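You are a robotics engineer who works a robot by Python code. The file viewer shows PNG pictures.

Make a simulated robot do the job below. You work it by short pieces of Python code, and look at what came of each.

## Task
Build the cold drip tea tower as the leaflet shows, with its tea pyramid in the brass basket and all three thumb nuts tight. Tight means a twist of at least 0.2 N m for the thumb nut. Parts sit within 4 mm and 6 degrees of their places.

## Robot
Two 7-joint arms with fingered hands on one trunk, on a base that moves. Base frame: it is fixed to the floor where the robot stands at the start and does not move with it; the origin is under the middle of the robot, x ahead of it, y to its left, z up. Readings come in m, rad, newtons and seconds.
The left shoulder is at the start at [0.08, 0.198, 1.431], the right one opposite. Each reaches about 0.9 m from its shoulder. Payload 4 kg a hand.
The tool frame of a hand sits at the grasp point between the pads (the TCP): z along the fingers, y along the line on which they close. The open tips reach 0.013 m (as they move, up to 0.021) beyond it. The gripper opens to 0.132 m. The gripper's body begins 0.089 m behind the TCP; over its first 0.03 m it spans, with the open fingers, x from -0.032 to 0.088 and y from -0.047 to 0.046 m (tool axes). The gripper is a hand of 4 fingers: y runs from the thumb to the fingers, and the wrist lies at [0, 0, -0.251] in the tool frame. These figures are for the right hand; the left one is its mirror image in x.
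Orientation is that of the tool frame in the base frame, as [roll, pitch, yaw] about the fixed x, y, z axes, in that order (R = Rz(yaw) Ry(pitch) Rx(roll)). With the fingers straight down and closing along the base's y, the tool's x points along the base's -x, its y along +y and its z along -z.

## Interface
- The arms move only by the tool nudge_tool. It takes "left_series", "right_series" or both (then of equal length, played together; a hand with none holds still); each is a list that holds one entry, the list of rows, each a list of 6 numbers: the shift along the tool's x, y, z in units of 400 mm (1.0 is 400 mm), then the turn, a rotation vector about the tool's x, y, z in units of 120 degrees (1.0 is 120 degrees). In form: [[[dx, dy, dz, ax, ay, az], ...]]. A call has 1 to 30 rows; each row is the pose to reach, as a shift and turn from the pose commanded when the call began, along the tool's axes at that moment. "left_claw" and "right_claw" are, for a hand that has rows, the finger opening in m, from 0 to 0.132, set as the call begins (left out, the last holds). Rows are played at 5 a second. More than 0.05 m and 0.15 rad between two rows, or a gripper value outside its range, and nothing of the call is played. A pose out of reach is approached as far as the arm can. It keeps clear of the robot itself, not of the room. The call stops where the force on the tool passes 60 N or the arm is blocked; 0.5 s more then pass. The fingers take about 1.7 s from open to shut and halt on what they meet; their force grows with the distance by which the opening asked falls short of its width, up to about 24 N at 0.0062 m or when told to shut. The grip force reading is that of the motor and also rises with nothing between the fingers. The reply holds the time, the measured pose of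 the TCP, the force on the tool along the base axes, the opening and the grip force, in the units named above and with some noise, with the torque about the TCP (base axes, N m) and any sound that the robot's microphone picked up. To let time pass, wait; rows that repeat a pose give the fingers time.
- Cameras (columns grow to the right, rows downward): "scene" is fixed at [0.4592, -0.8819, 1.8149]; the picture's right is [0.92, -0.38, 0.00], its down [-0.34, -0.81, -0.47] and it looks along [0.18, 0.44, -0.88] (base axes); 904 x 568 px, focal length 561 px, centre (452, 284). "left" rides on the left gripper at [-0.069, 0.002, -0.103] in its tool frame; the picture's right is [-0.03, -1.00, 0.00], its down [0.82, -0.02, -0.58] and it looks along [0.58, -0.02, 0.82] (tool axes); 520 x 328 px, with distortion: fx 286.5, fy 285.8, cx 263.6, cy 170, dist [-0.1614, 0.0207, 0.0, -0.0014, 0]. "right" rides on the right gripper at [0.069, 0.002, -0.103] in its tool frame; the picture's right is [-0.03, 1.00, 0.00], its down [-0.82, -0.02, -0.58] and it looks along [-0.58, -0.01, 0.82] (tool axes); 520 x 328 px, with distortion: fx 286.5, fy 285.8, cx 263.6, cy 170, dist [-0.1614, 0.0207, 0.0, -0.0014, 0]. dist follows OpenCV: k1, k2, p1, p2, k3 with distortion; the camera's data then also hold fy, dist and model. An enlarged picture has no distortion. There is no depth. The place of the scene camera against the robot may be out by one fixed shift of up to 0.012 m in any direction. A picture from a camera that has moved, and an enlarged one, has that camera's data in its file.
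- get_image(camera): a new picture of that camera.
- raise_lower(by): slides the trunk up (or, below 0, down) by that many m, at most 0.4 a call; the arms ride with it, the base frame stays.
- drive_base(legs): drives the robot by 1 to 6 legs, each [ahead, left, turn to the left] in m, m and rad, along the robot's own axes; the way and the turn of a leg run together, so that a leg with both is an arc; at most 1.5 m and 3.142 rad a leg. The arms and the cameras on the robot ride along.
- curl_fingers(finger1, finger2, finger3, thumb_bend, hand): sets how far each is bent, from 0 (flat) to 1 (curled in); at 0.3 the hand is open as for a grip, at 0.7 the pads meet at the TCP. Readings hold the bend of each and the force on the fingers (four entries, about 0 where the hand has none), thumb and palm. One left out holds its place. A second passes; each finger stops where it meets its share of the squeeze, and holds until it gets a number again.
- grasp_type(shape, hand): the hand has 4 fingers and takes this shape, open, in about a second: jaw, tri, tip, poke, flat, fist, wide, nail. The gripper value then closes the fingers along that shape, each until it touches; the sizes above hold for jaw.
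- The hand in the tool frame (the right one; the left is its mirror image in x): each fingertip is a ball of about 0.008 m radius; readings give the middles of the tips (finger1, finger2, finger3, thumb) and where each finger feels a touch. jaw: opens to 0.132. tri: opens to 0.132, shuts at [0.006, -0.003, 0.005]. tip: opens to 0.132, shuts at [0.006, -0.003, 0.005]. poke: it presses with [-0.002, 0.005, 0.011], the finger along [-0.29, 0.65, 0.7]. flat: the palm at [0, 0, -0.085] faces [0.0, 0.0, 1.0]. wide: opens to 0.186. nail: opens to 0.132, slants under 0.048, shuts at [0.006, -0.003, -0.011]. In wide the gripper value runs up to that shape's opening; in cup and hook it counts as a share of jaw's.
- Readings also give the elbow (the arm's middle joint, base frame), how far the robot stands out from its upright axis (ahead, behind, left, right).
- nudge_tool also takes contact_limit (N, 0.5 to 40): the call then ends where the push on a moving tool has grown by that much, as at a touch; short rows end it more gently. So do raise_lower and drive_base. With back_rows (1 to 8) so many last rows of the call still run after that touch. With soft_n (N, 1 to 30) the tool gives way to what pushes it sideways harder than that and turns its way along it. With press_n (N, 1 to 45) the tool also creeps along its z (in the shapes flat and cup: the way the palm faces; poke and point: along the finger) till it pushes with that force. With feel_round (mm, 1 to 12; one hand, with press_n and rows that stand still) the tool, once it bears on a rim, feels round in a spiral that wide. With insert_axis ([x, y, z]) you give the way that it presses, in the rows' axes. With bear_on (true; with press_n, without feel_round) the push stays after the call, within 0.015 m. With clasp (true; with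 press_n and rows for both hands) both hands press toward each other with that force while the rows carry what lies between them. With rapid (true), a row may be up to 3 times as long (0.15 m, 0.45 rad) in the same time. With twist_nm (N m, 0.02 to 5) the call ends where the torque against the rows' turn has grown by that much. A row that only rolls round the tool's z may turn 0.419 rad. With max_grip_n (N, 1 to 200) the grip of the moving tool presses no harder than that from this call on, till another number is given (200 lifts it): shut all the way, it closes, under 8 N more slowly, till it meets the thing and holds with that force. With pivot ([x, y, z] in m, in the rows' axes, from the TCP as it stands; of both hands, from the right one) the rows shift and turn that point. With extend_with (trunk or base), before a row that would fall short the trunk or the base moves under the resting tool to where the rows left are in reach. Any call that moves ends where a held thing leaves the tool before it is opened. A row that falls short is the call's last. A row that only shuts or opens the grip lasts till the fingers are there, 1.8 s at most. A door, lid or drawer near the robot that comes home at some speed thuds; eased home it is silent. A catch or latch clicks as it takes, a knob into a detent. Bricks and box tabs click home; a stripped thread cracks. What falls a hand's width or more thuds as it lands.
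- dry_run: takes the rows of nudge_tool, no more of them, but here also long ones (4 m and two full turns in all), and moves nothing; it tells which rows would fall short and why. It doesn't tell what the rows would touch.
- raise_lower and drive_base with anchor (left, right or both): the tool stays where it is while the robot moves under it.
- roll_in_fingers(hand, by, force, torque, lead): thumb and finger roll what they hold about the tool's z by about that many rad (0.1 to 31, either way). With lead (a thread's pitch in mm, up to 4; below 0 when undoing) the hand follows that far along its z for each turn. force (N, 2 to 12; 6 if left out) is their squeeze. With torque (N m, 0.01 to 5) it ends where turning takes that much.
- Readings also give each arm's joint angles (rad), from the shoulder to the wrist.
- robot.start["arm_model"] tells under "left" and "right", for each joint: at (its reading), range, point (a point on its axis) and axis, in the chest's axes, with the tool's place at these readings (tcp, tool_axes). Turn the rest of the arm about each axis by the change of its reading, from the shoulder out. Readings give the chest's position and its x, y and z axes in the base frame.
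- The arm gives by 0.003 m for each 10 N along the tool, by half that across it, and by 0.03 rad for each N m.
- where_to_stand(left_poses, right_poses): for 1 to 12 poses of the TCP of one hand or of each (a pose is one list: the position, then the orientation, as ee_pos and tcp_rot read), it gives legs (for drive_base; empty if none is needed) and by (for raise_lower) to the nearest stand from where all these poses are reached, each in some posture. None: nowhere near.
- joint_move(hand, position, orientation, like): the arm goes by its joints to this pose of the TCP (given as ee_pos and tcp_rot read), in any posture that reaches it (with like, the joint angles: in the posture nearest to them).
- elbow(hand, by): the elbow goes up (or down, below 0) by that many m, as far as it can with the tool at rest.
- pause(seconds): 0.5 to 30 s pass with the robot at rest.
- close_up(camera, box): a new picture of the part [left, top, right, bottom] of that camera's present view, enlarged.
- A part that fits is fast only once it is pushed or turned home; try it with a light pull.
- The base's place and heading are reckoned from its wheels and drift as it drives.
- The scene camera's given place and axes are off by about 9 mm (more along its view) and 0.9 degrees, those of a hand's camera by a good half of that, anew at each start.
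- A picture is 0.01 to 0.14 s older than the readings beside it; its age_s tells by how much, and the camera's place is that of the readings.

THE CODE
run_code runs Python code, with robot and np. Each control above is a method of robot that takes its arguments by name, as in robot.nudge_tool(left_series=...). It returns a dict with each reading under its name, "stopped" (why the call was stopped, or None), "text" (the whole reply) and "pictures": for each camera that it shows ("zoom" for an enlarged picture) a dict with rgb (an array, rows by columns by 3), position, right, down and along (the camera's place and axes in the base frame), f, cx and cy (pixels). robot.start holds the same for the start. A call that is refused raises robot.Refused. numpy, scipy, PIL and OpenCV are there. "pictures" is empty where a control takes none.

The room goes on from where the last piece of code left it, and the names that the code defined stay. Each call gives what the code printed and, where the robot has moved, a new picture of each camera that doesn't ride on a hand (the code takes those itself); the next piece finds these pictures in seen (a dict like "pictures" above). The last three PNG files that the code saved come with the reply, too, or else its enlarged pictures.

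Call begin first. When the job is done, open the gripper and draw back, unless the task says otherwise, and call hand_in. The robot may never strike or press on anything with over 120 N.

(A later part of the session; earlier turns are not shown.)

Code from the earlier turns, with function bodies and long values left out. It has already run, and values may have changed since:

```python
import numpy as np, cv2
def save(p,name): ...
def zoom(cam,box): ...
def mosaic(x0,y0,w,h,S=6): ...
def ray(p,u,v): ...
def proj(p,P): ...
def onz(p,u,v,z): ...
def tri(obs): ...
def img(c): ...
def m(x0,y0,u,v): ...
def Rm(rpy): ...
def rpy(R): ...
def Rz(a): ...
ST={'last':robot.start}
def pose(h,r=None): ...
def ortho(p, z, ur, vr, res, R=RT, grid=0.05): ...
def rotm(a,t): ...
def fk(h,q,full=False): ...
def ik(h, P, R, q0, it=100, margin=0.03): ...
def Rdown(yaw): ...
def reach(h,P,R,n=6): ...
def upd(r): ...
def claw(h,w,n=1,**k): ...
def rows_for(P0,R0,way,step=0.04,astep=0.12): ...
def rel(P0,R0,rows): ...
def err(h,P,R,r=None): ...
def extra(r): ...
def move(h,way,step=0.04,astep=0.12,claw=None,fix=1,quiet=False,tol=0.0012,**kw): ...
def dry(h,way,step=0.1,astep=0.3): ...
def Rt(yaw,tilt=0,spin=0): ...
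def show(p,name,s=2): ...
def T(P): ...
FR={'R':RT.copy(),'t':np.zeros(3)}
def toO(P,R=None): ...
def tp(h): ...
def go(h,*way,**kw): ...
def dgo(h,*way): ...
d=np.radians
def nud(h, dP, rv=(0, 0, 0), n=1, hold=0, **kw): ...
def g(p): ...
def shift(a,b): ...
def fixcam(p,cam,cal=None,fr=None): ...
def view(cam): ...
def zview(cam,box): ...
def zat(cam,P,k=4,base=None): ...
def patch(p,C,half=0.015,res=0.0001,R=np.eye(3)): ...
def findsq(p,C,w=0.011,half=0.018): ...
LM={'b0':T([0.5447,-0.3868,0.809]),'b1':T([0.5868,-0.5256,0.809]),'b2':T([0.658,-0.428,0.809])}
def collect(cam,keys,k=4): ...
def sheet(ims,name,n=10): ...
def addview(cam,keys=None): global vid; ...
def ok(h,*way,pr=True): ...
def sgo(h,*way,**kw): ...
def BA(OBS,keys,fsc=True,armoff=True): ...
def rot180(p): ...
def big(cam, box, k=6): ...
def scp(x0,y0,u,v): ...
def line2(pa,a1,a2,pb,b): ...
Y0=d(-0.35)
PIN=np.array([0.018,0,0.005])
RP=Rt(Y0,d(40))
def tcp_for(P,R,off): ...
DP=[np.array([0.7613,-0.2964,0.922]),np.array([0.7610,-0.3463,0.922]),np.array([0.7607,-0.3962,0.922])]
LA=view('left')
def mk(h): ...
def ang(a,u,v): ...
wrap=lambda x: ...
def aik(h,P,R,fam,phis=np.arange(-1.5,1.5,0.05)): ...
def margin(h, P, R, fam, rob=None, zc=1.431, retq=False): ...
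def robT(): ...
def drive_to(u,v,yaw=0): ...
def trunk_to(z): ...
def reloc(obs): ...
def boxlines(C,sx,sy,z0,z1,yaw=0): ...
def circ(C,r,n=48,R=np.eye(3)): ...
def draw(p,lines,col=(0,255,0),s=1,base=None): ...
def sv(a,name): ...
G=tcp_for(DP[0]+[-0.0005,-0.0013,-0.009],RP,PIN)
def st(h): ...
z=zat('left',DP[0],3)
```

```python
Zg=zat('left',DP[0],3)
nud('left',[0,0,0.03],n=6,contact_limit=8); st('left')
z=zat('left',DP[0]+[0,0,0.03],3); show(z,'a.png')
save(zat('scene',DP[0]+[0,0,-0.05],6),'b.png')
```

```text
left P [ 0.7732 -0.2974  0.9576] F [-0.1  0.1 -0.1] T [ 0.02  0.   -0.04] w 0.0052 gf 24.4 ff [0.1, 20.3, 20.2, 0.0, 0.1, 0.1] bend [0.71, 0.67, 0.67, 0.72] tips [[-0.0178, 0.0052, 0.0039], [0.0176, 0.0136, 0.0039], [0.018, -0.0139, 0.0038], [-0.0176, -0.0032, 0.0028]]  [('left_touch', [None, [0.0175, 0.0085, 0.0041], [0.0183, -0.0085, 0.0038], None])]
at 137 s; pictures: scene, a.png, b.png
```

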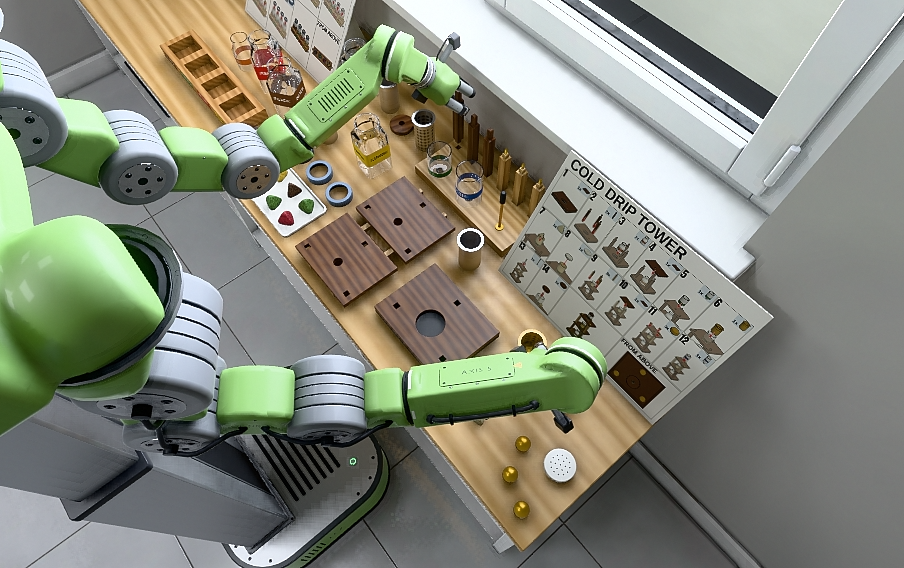

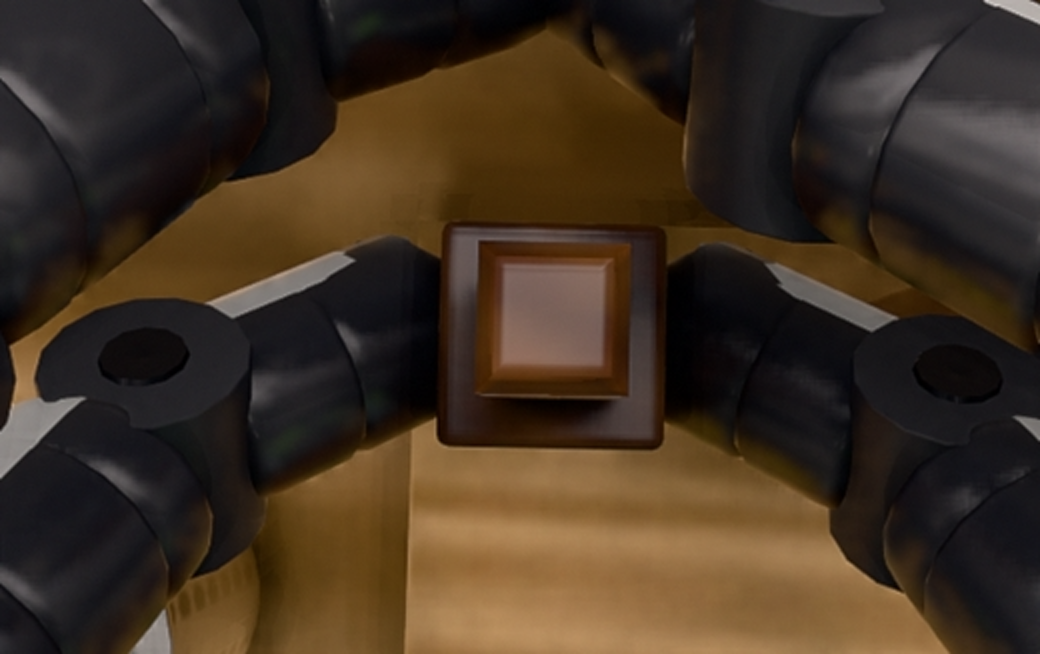

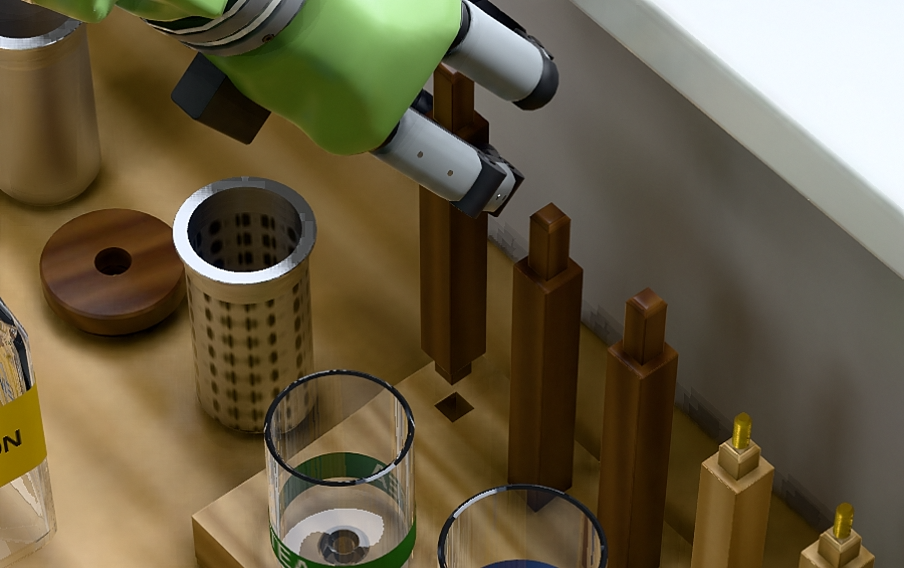

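```python
print(onz(LA,260,35/2,1.025),onz(LA,260,97/2,1.0))
P=tp('left')[0]
OFFZ=G[2]-0.8077     # TCP height above the shoulder plane
def over(hole,zs): return np.array([hole[0]+0.0107,hole[1],zs+OFFZ])
r=sgo('left',(P+[-0.022,0,0.005],RP),P+[-0.024,0,0.125],[0.60,-0.40,1.085],over(LM['b2'],0.8077)+[0,0,0.15],over(LM['b2'],0.8077)+[0,0,0.024],step=0.02)
robot.pause(seconds=0.5); st('left')
def postlines(C,yaw=Y0): # C = middle of the shoulder plane
    return boxlines(C,0.018,0.018,C[2],C[2]+0.114,yaw)+boxlines(C,0.01,0.01,C[2]-0.014,C[2],yaw)
C=LM['b2']+[0,0,0.024]; hl=boxlines(LM['b2'],0.011,0.011,0.8077,0.8077,Y0)
z=rot180(zat('right',LM['b2']+[0,0,0.015],6)); sv(draw(z,postlines(C)+hl,s=2),'a.png')
z=zat('scene',LM['b2']+[0,0,0.04],6); sv(draw(z,postlines(C)+hl,s=1),'b.png')
```

```text
[ 0.7946 -0.298   1.025 ] [ 0.7932 -0.2983  1.    ]
left at [ 0.5119 -0.6013  0.9533] err mm [-0.2  0.9 -0.9] deg [-0.3  0.1 -0.2] F [ 0.1 -0.1  0. ] w 0.0052
left P [ 0.5119 -0.6013  0.9533] F [ 0.1 -0.1  0. ] T [-0.02  0.01  0.  ] w 0.0052 gf 24.0 ff [0.0, 20.4, 20.3, 0.1, 0.1, 0.0] bend [0.71, 0.67, 0.67, 0.72] tips [[-0.0178, 0.0052, 0.0039], [0.0176, 0.0136, 0.0039], [0.018, -0.0139, 0.0038], [-0.0176, -0.0032, 0.0028]]  [('left_touch', [None, [0.0177, 0.0094, 0.0036], [0.0183, -0.0086, 0.0036], None])]
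at 147 s; pictures: scene, a.png, b.png
```

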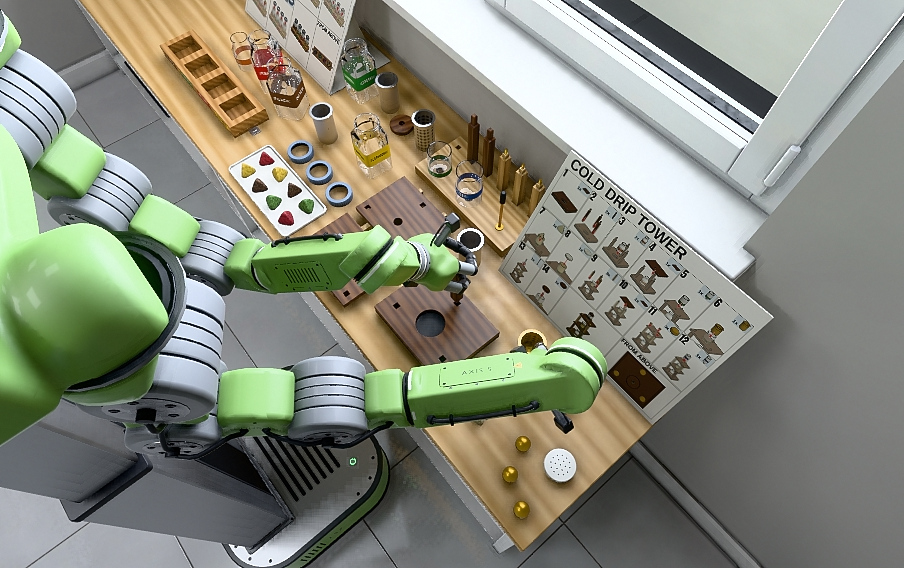

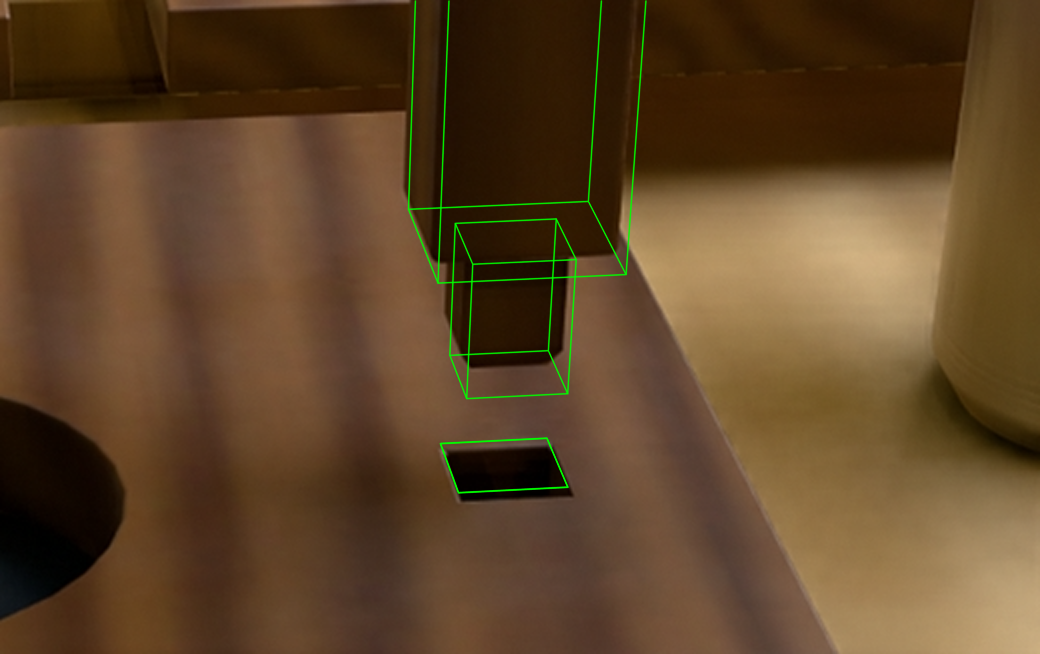

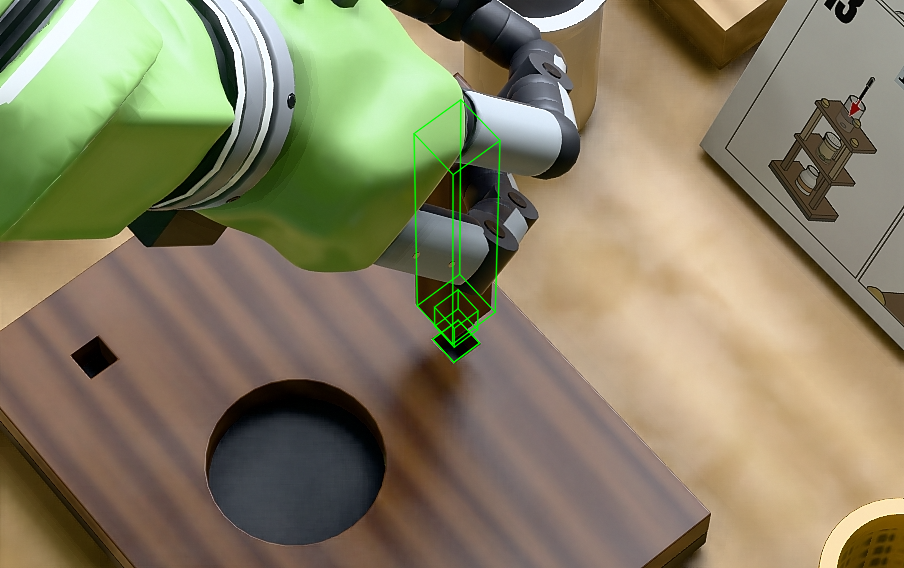

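```python
nud('left',[0.0007,0,-0.010],n=2)
z=rot180(zat('right',LM['b2']+[0,0,0.008],6)); show(z,'a.png')
r=nud('left',[0,0,-0.019],n=10,contact_limit=4); st('left')
z=rot180(zat('right',LM['b2']+[0,0,0.008],6)); show(z,'b.png')
```

```text
! stopped in row 10 (left hand): the force on the tool changed by as much as was asked; the commanded pose now lies on the row's line, as far along as the tool got stopped in row 10 (left hand): the force on the tool changed by as much as was asked; the commanded pose now lies on the row's line, as far along as the tool got
left P [ 0.5084 -0.6018  0.9276] F [0.6 0.8 1.9] T [-0.    0.02  0.04] w 0.0054 gf 23.9 ff [0.0, 21.4, 21.3, 0.0, 0.0, 0.0] bend [0.71, 0.67, 0.67, 0.72] tips [[-0.0178, 0.0052, 0.0039], [0.0176, 0.0136, 0.0039], [0.018, -0.0139, 0.0038], [-0.0176, -0.0032, 0.0028]] stopped in row 10 (left hand): the force on the tool changed by as much as was asked; the commanded pose now lies on the row's line, as far along as the tool got [('left_touch', [None, [0.0185, 0.0088, 0.0043], [0.0178, -0.0092, 0.004], None])]
at 151 s; pictures: scene, a.png, b.png
```

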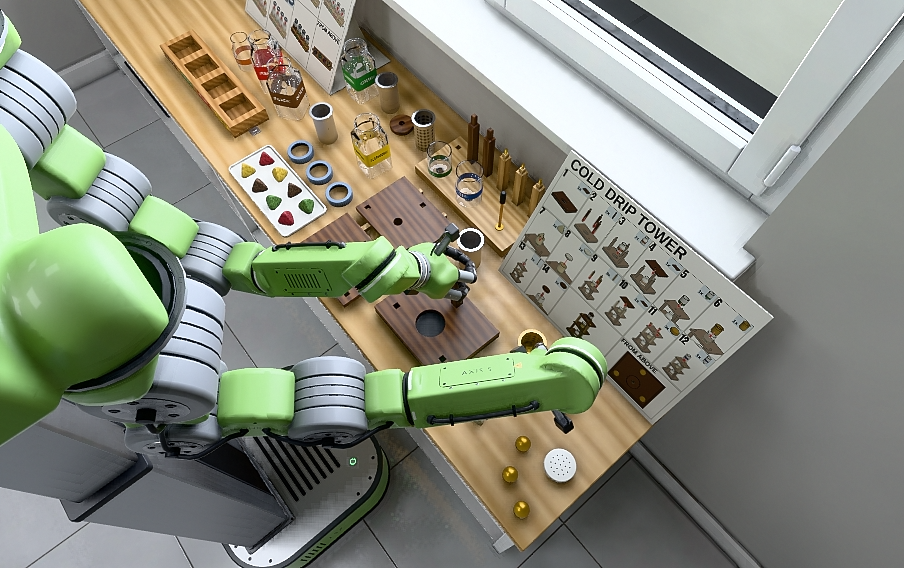

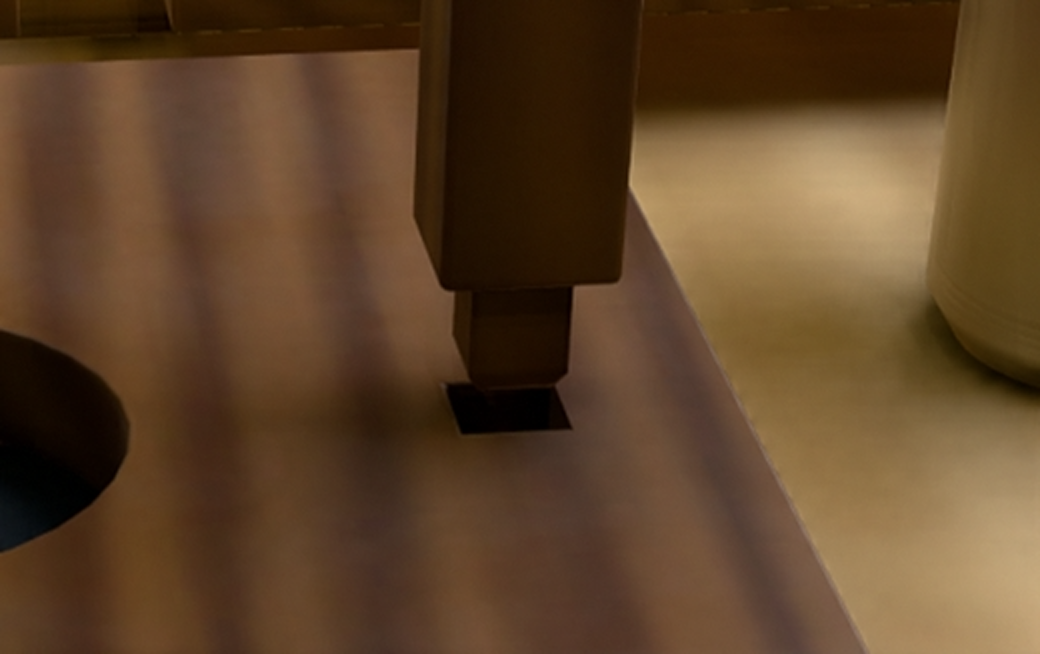

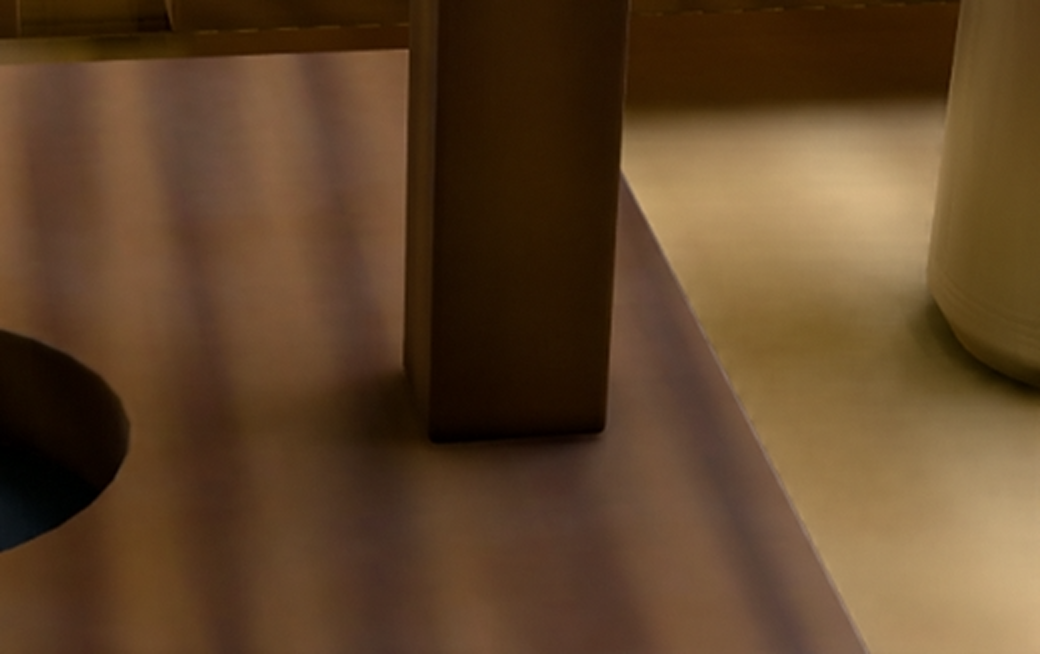

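```python
nud('left',[0.0025,0.0008,0]); st('left')
r=nud('left',[0,0,-0.006],n=6,contact_limit=10); st('left')
upd(robot.pause(seconds=0.6)); st('left')
z=rot180(big('right',[170,150,300,328],4)); sv(draw(z,postlines(LM['b2']),s=1),'a.png')
```

```text
left P [ 0.5121 -0.5993  0.9259] F [-1.5 -0.6  1.8] T [-0.02  0.01  0.01] w 0.0054 gf 23.7 ff [0.1, 21.4, 21.7, 0.1, 0.0, 0.0] bend [0.71, 0.67, 0.67, 0.72] tips [[-0.0178, 0.0052, 0.0039], [0.0176, 0.0136, 0.0039], [0.018, -0.0139, 0.0038], [-0.0176, -0.0032, 0.0028]]  [('left_touch', [None, [0.0186, 0.0093, 0.0036], [0.0176, -0.0092, 0.0043], None])]
left P [ 0.514  -0.6009  0.9262] F [-0.5 -0.5 10. ] T [-0.03  0.14  0.02] w 0.0055 gf 24.2 ff [0.0, 23.2, 23.6, 0.0, 0.1, 0.1] bend [0.71, 0.67, 0.67, 0.72] tips [[-0.0178, 0.0052, 0.0039], [0.0176, 0.0136, 0.0039], [0.018, -0.0139, 0.0038], [-0.0176, -0.0032, 0.0028]]  [('left_touch', [None, [0.018, 0.0092, 0.0038], [0.018, -0.0099, 0.0034], None])]
left P [ 0.5141 -0.6009  0.9262] F [-0.5 -0.3  9.9] T [-0.    0.09 -0.01] w 0.0055 gf 23.5 ff [0.0, 23.2, 23.6, 0.1, 0.0, 0.0] bend [0.71, 0.67, 0.67, 0.72] tips [[-0.0178, 0.0052, 0.0039], [0.0176, 0.0136, 0.0039], [0.018, -0.0139, 0.0038], [-0.0176, -0.0032, 0.0028]]  [('left_touch', [None, [0.0186, 0.0089, 0.0044], [0.018, -0.009, 0.0042], None])]
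at 153 s; pictures: scene, a.png
```

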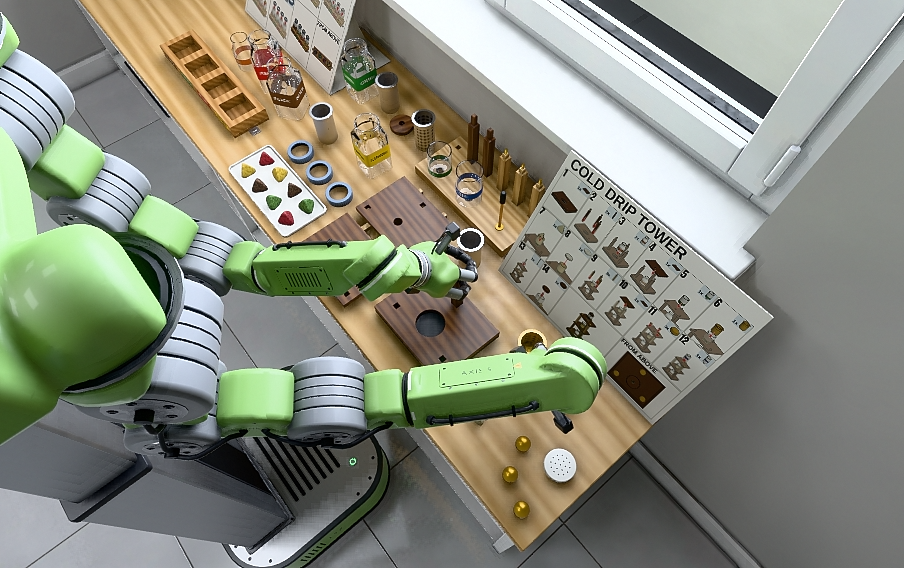

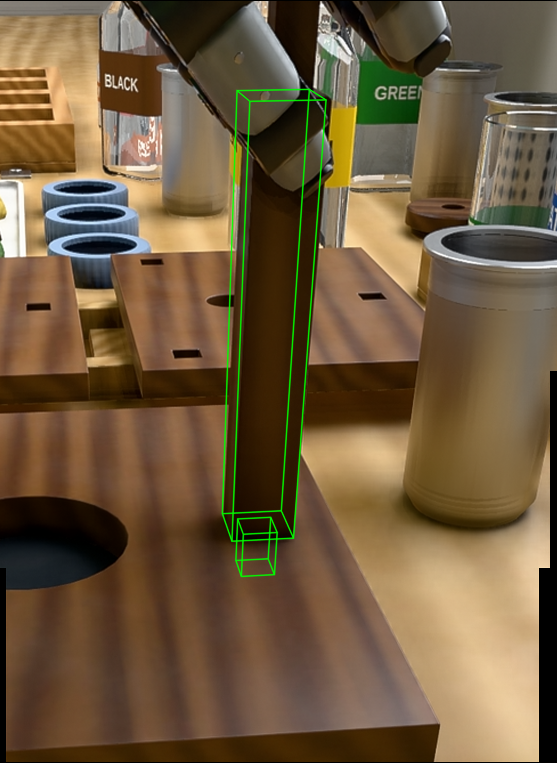

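```python
nud('left',[0,0,0.0045]); st('left')
claw('left',0.04,n=2); 
nud('left',[0,0,0.06],n=4,contact_limit=5)
robot.pause(seconds=0.5)
z=rot180(big('right',[170,150,300,328],4)); sv(draw(z,postlines(LM['b2'])+boxlines(LM['b2'],0.01,0.01,0.922,0.947,Y0),s=1),'a.png')
def to_post(Pp,R=None,dz=-0.009):
    R=RP if R is None else R
    G=tcp_for(Pp+[0,-0.0018,dz],R,PIN)
    P=tp('left')[0]
    if sgo('left',(np.array([P[0],P[1],max(P[2],1.02)]),R),[0.62,min(G[1],-0.3),1.04],G+[-0.012,0,0.065],G+[0,0,0.045],claw=0.031,step=0.03) is None: return
    r=go('left',G,contact_limit=4,step=0.01)
    robot.pause(seconds=0.5)
    return G
def topview(name='b.png'):
    z=zview('left',[173,115,346,224]); show(z,name); return z
G=to_post(DP[1]); z=topview()
```

```text
left P [ 0.5136 -0.6002  0.9261] F [-0.7 -1.2  5.2] T [-0.03  0.08 -0.01] w 0.0055 gf 23.9 ff [0.0, 22.8, 23.3, 0.0, 0.0, 0.0] bend [0.71, 0.67, 0.67, 0.72] tips [[-0.0178, 0.0052, 0.0039], [0.0176, 0.0136, 0.0039], [0.018, -0.0139, 0.0038], [-0.0176, -0.0032, 0.0028]]  [('left_touch', [None, [0.0176, 0.0083, 0.0043], [0.0177, -0.009, 0.004], None])]
left at [ 0.7712 -0.3478  0.9746] err mm [ 0.4 -0.4 -1.2] deg [-0.3 -0.1  0. ] F [0.2 0.3 0.4] w 0.0304
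left at [ 0.7701 -0.3481  0.9284] err mm [ 1.5 -0.1  0. ] deg [-0.  0. -0.] F [ 0.9  0.7 -1.1] w 0.0304
at 167 s; pictures: scene, a.png, b.png
```

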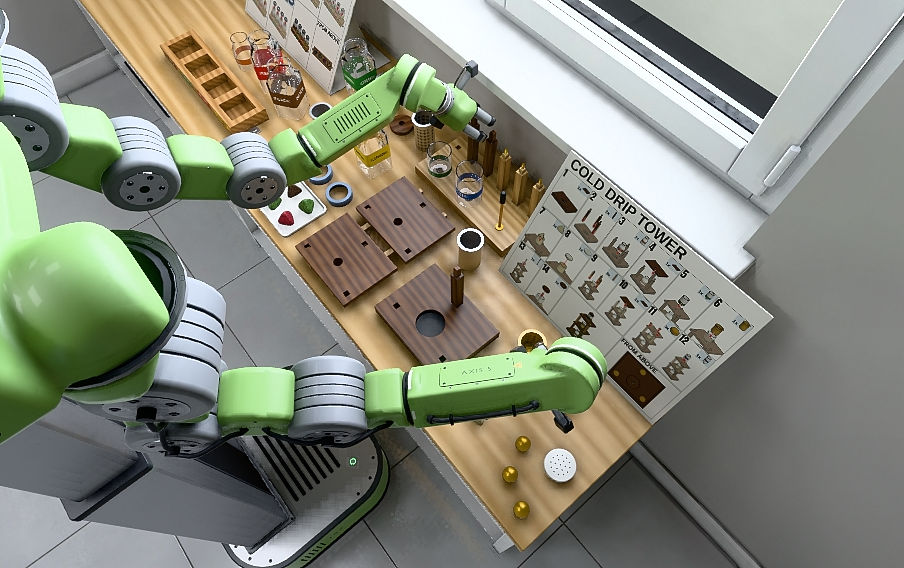

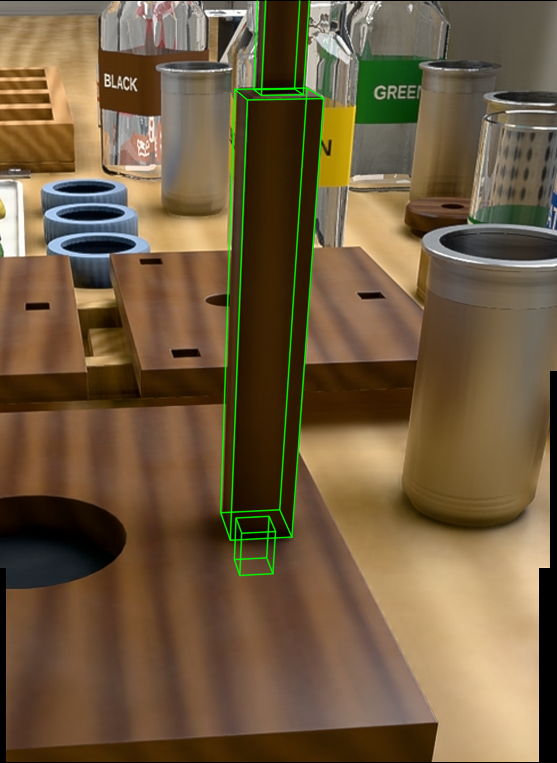

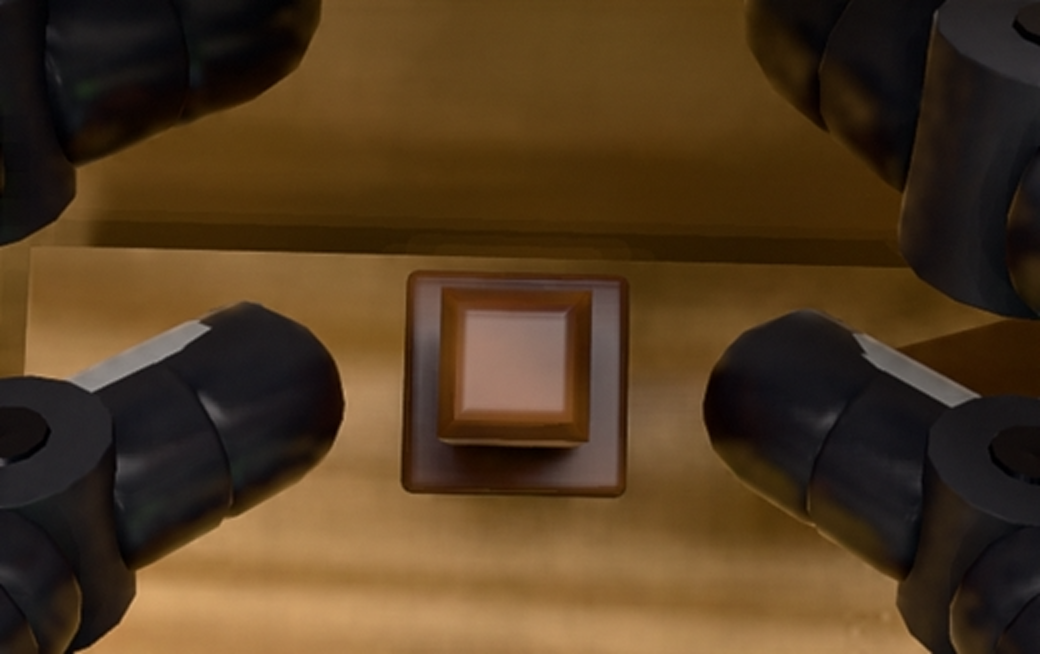

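```python
def grab_lift(dP,up=0.03):
    if np.any(dP): nud('left',dP)
    claw('left',0.0,n=3); st('left'); Pg=tp('left')[0]
    r=nud('left',[0,0,up],n=6,contact_limit=8); st('left')
    return Pg
def carry(hole,zs=0.8077,gap=0.018,zh=1.105):
    P=tp('left')[0]
    return sgo('left',(P+[-0.022,0,0.005],RP),[P[0]-0.024,P[1],1.085],[0.60,min(P[1],-0.40),zh],[hole[0]+0.0107,hole[1],zh],over(hole,zs)+[0,0,gap+0.01],over(hole,zs)+[0,0,gap],step=0.025)
Pg=grab_lift([0.0011,0.0006,0])
sgo('right',([0.44,-0.83,0.89],Rt(d(85),d(20))),fix=0)
carry(LM['b1'])
robot.pause(seconds=0.5)
def look_hole(H,zs,gap):
    C=np.array([H[0],H[1],zs+gap]); hl=boxlines(H,0.011,0.011,zs,zs,Y0)
    z=rot180(zat('right',np.array([H[0],H[1],zs+0.01]),5)); sv(draw(z,postlines(C)+hl,s=2),'a.png'); return z
z=look_hole(LM['b1'],0.8077,tp('left')[0][2]-Pg[2]); topview()
```

```text
left P [ 0.772  -0.3489  0.9291] F [ 0.8 -0.8  0.3] T [-0.02 -0.02  0.02] w 0.0042 gf 23.3 ff [0.0, 21.2, 21.2, 0.1, 0.1, 0.0] bend [0.71, 0.66, 0.67, 0.72] tips [[-0.0183, 0.0056, 0.004], [0.0179, 0.0154, 0.0046], [0.0177, -0.0126, 0.0051], [-0.0175, -0.0042, 0.0037]]  [('left_touch', [None, [0.0179, 0.0104, 0.0051], [0.0176, -0.0084, 0.0055], None])]
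left P [ 0.7726 -0.3477  0.9586] F [ 0.7 -0.7 -0.8] T [ 0.    0.01 -0.01] w 0.0041 gf 24.5 ff [0.1, 21.5, 21.5, 0.1, 0.0, 0.0] bend [0.71, 0.66, 0.67, 0.72] tips [[-0.0183, 0.0056, 0.004], [0.0179, 0.0154, 0.0046], [0.0177, -0.0126, 0.0051], [-0.0175, -0.0042, 0.0037]]  [('left_touch', [None, [0.0189, 0.0094, 0.0042], [0.0177, -0.0079, 0.0052], None])]
right at [ 0.4412 -0.8324  0.8905] err mm [-1.2  2.4 -0.5] deg [-0.3  0.2  0. ] F [ 0.3  0.  -0.2] w 0.1314
dry: left hand would fall short: row 15, 16, 17 (row 15: the arm would meet the other arm; short by 0.006 m and 0.0 rad; the last pose is in reach with the trunk moved by -0.1 m; with extend_with the robot looks for a place from which the rows are in reach) | left fingertips at the last pose, as now bent (base frame): [[0.607, -0.512, 0.957], [0.578, -0.51, 0.933], [0.586, -0.537, 0.933], [0.609, -0.52, 0.957]]
at 172 s; pictures: scene, a.png, b.png
```

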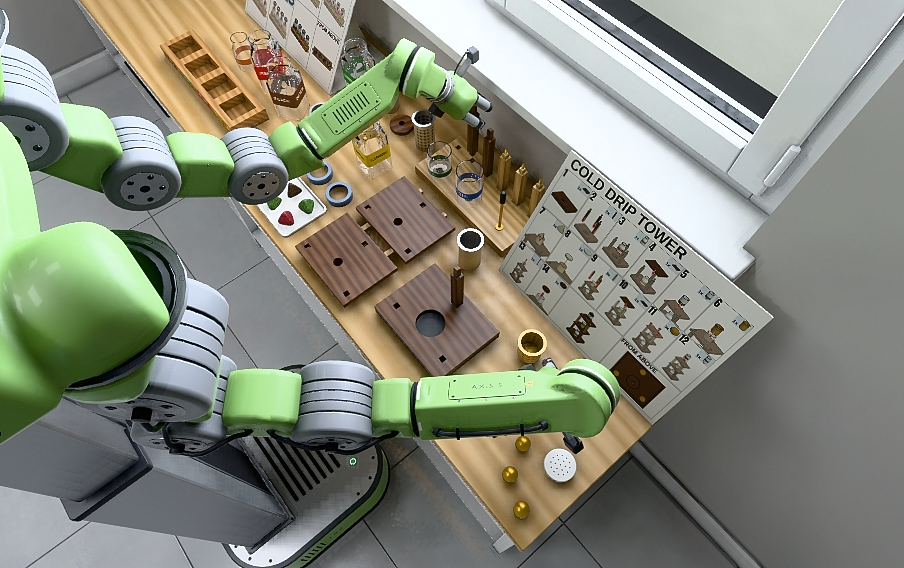

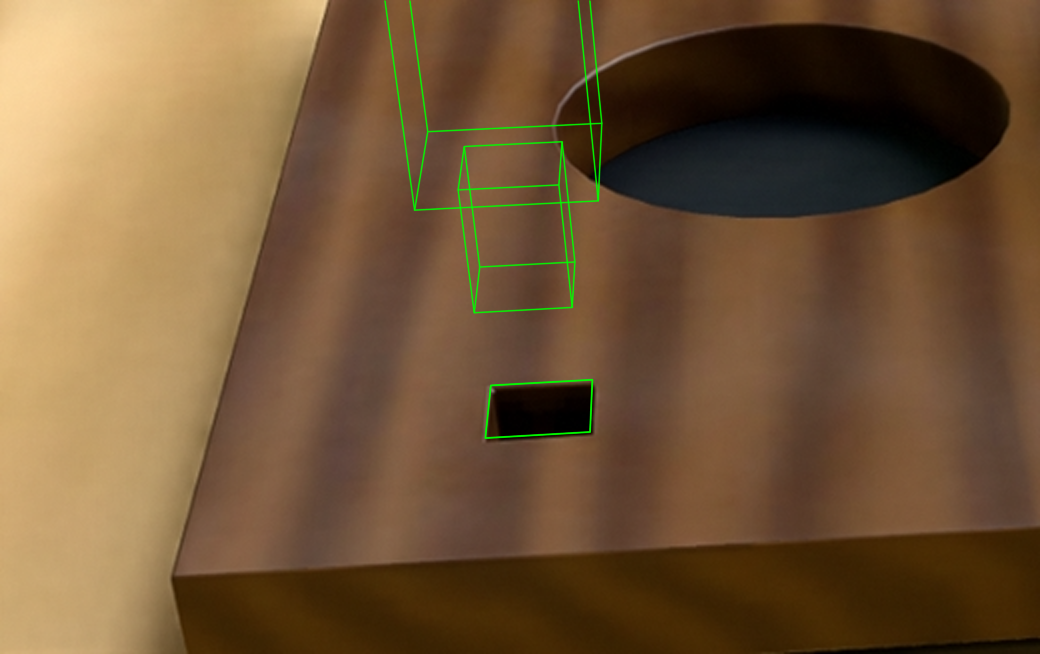

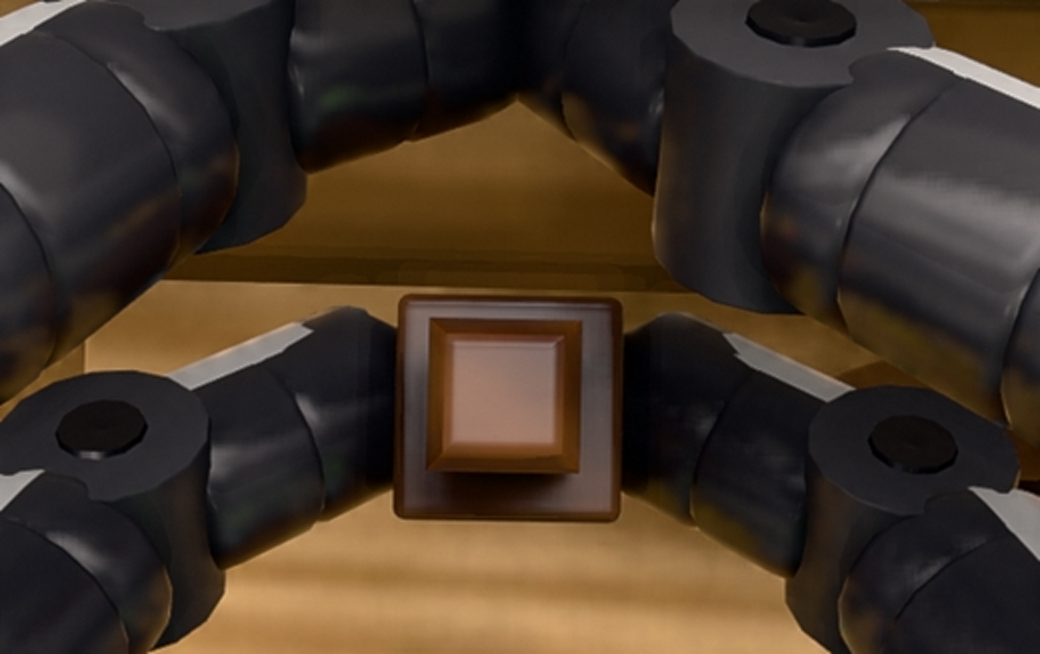

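```python
sgo('right',([0.41,-0.88,0.89],Rt(d(85),d(22))),fix=0)
r=carry(LM['b1']+[0.0005,-0.0012,0])
robot.pause(seconds=0.5)
z=look_hole(LM['b1'],0.8077,tp('left')[0][2]-Pg[2])
z=zat('scene',LM['b1']+[0,0,0.04],6); sv(draw(z,postlines(LM['b1']+[0,0,tp('left')[0][2]-Pg[2]])),'b.png')
```

```text
right at [ 0.409  -0.8797  0.8895] err mm [ 1.  -0.3  0.5] deg [ 0.2 -0.2  0.1] F [ 0.2  0.2 -0.5] w 0.1314
left at [ 0.4149 -0.6721  0.9459] err mm [ 0.8 -0.7  0.5] deg [-0.1  0.1 -0.3] F [ 0.7  1.2 -0.3] w 0.0041
at 182 s; pictures: scene, a.png, b.png
```

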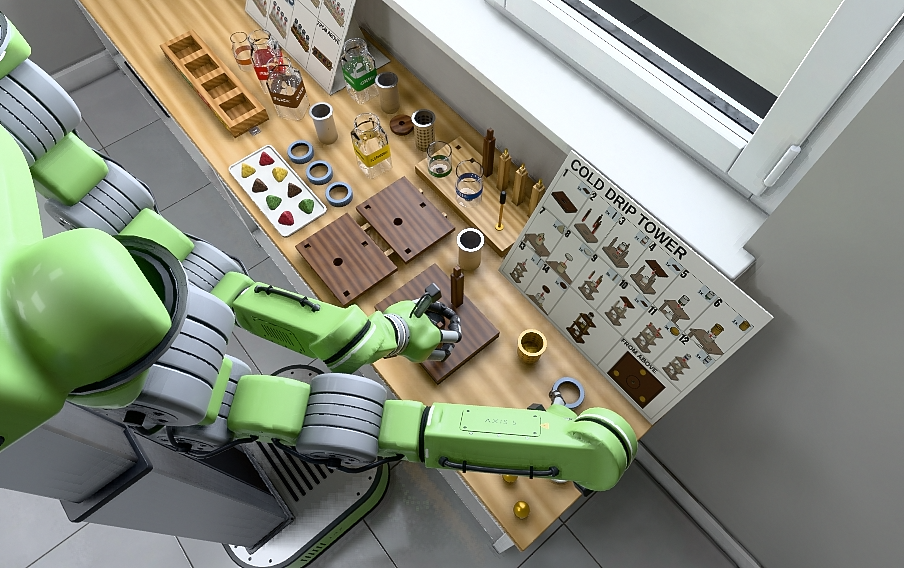

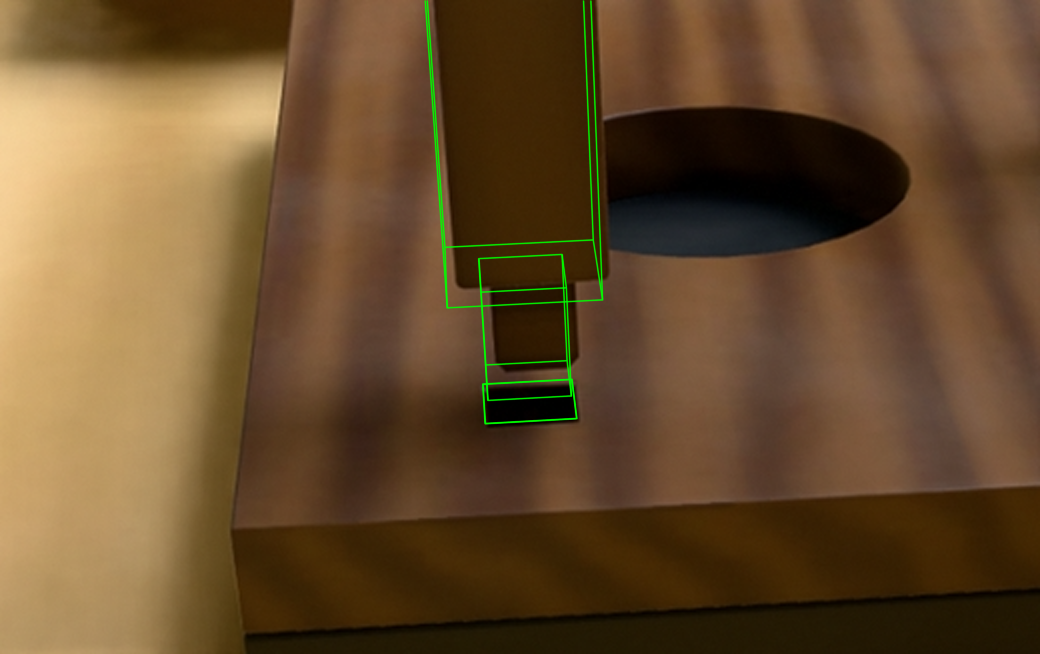

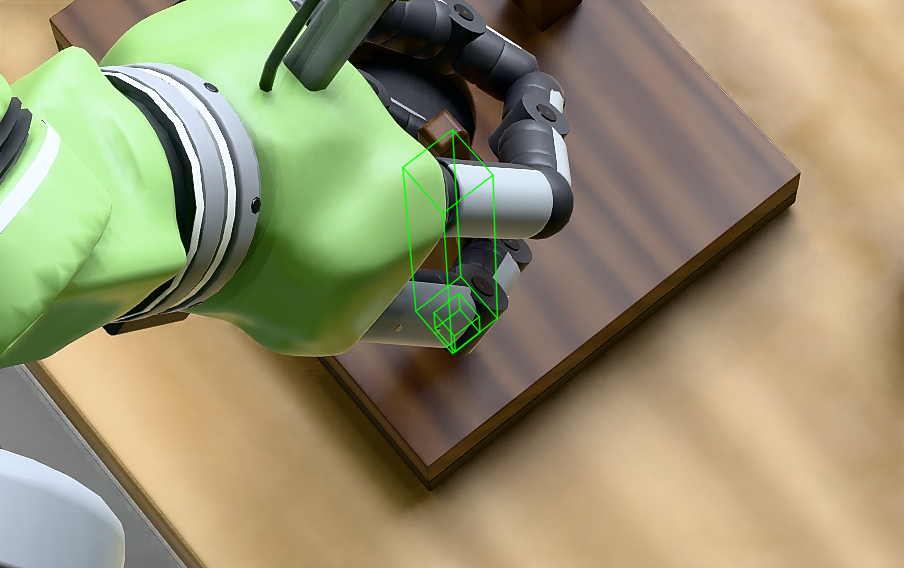

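```python
nud('left',[-0.0007,-0.0008,-0.002])
r=nud('left',[0,0,-0.021],n=10,contact_limit=4); st('left'); print(Pg)
z=look_hole(LM['b1'],0.8077,0)
```

```text
left P [ 0.4151 -0.6728  0.9276] F [0.6 0.6 2.8] T [0.03 0.05 0.04] w 0.0042 gf 23.7 ff [0.0, 22.1, 21.7, 0.0, 0.0, 0.0] bend [0.71, 0.66, 0.68, 0.72] tips [[-0.0183, 0.0056, 0.004], [0.0184, 0.0151, 0.0042], [0.0177, -0.0126, 0.0051], [-0.0175, -0.0042, 0.0037]]  [('left_touch', [None, [0.0186, 0.0101, 0.0044], [0.0178, -0.0077, 0.0048], None])]
[ 0.772  -0.3489  0.9291]
at 185 s; pictures: scene, a.png
```

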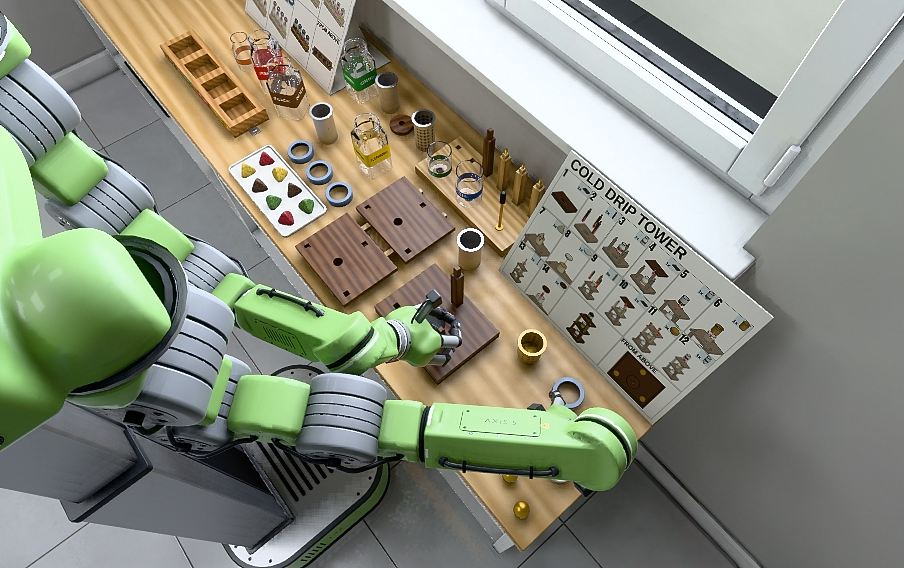

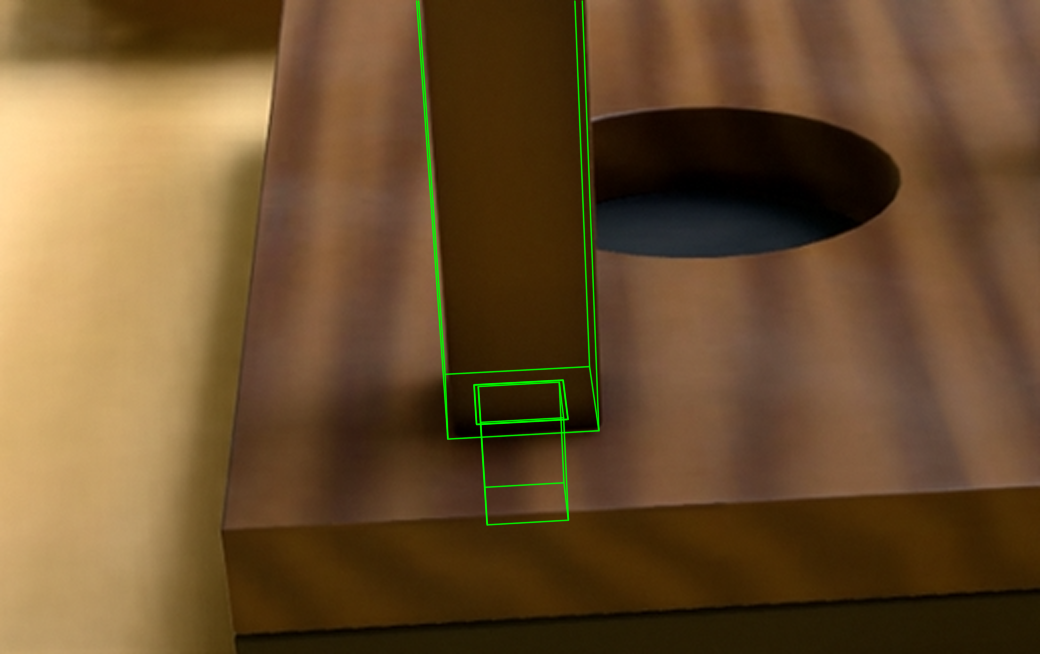

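```python
def home_release(w=0.04):
    r=nud('left',[0,0,-0.005],n=5,contact_limit=9); st('left')
    nud('left',[0,0,0.005]); claw('left',w,n=2); nud('left',[0,0,0.06],n=4,contact_limit=5)
home_release()
G=to_post(DP[2]+[0.0008,0.0005,0]); z=topview()
```

```text
! stopped in row 5 (left hand): the force on the tool changed by as much as was asked; the commanded pose now lies on the row's line, as far along as the tool got stopped in row 5 (left hand): the force on the tool changed by as much as was asked; the commanded pose now lies on the row's line, as far along as the tool got
left P [ 0.4153 -0.6731  0.9274] F [0.9 0.5 1.9] T [0.02 0.07 0.01] w 0.0042 gf 24.1 ff [0.0, 23.2, 23.1, 0.0, 0.0, 0.1] bend [0.71, 0.67, 0.68, 0.72] tips [[-0.0183, 0.0056, 0.004], [0.0184, 0.0151, 0.0042], [0.0178, -0.0132, 0.0037], [-0.0175, -0.0042, 0.0037]] stopped in row 5 (left hand): the force on the tool changed by as much as was asked; the commanded pose now lies on the row's line, as far along as the tool got [('left_touch', [None, [0.0182, 0.0102, 0.0033], [0.0174, -0.0073, 0.0041], None])]
left at [ 0.772  -0.3978  0.9717] err mm [0.  0.2 1.7] deg [ 0.1 -0.2  0.1] F [-0.1  0.  -0.3] w 0.0307
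left at [ 0.7727 -0.3976  0.9287] err mm [-0.7  0.  -0.3] deg [0. 0. 0.] F [-0.4 -0.1 -0.1] w 0.0307
at 199 s; pictures: scene, b.png
```

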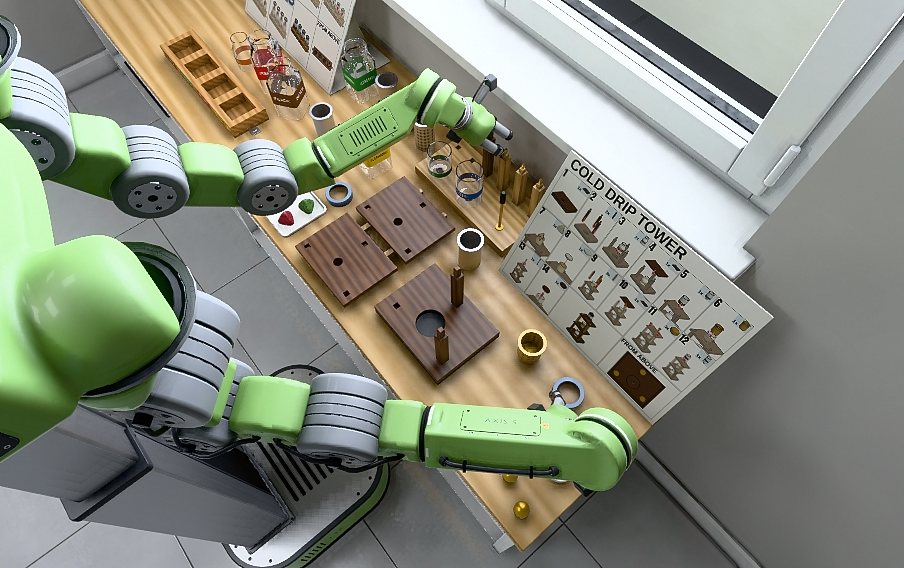

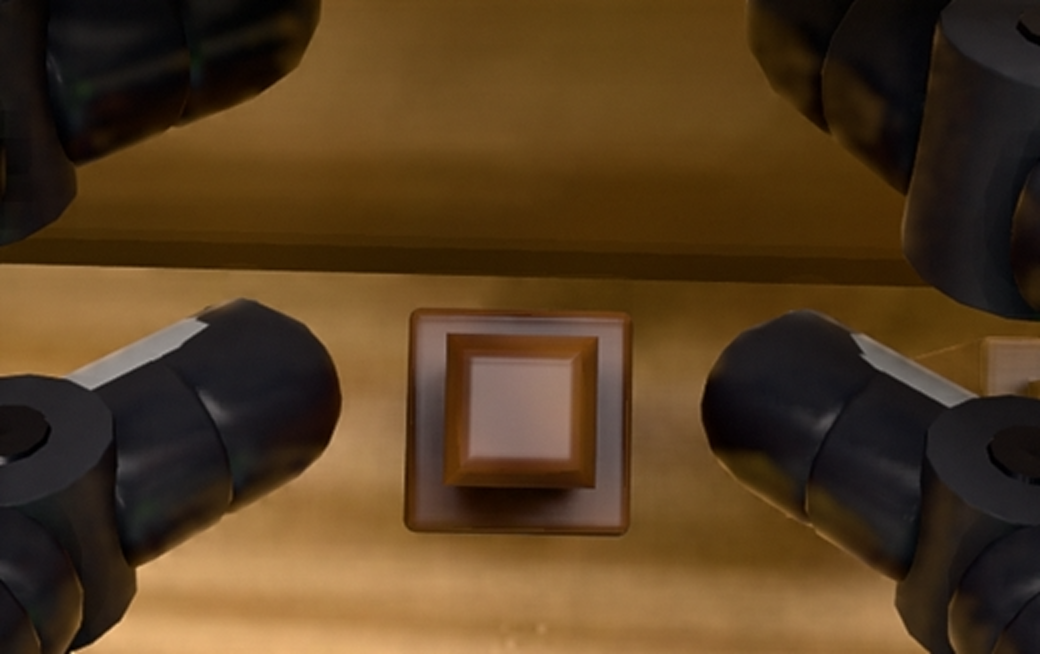

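```python
Pg=grab_lift([-0.0014,0.0,0]); topview('c.png')
sgo('right',([0.46,-0.82,0.89],Rt(d(88),d(22))),fix=0)
r=carry(LM['b0']+[0.0003,-0.0007,0])
robot.pause(seconds=0.5)
z=look_hole(LM['b0'],0.8077,tp('left')[0][2]-Pg[2])
z=zat('scene',LM['b0']+[0,0,0.04],6); sv(draw(z,postlines(LM['b0']+[0,0,tp('left')[0][2]-Pg[2]])),'b.png')
```

```text
left P [ 0.7729 -0.3999  0.928 ] F [ 0.5 -0.6  0.9] T [-0.   -0.01  0.01] w 0.0051 gf 23.7 ff [0.0, 20.8, 20.8, 0.1, 0.0, 0.0] bend [0.72, 0.67, 0.67, 0.71] tips [[-0.0182, 0.0043, 0.0039], [0.0177, 0.0143, 0.0039], [0.0182, -0.0131, 0.0047], [-0.0179, -0.0059, 0.0035]]  [('left_touch', [None, [0.0184, 0.0098, 0.0043], [0.0173, -0.0084, 0.0038], None])]
left P [ 0.7721 -0.3994  0.958 ] F [ 0.2 -0.4 -0.1] T [-0.04 -0.02  0.02] w 0.0051 gf 24.2 ff [0.1, 20.9, 20.8, 0.0, 0.0, 0.0] bend [0.72, 0.67, 0.67, 0.71] tips [[-0.0182, 0.0043, 0.0039], [0.0177, 0.0143, 0.0039], [0.0182, -0.0131, 0.0047], [-0.0179, -0.0059, 0.0035]]  [('left_touch', [None, [0.018, 0.0103, 0.0043], [0.0181, -0.0079, 0.0046], None])]
right at [ 0.4579 -0.8178  0.8907] err mm [ 2.1 -2.2 -0.7] deg [ 0.1  0.2 -0.1] F [ 1.2 -1.5 -0.2] w 0.1314
left at [ 0.415  -0.5283  0.9468] err mm [ 1.5 -0.1 -0.4] deg [0.1 0.  0.1] F [ 0.2 -0.8  0.6] w 0.0051
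at 212 s; pictures: scene, c.png, a.png, b.png
```

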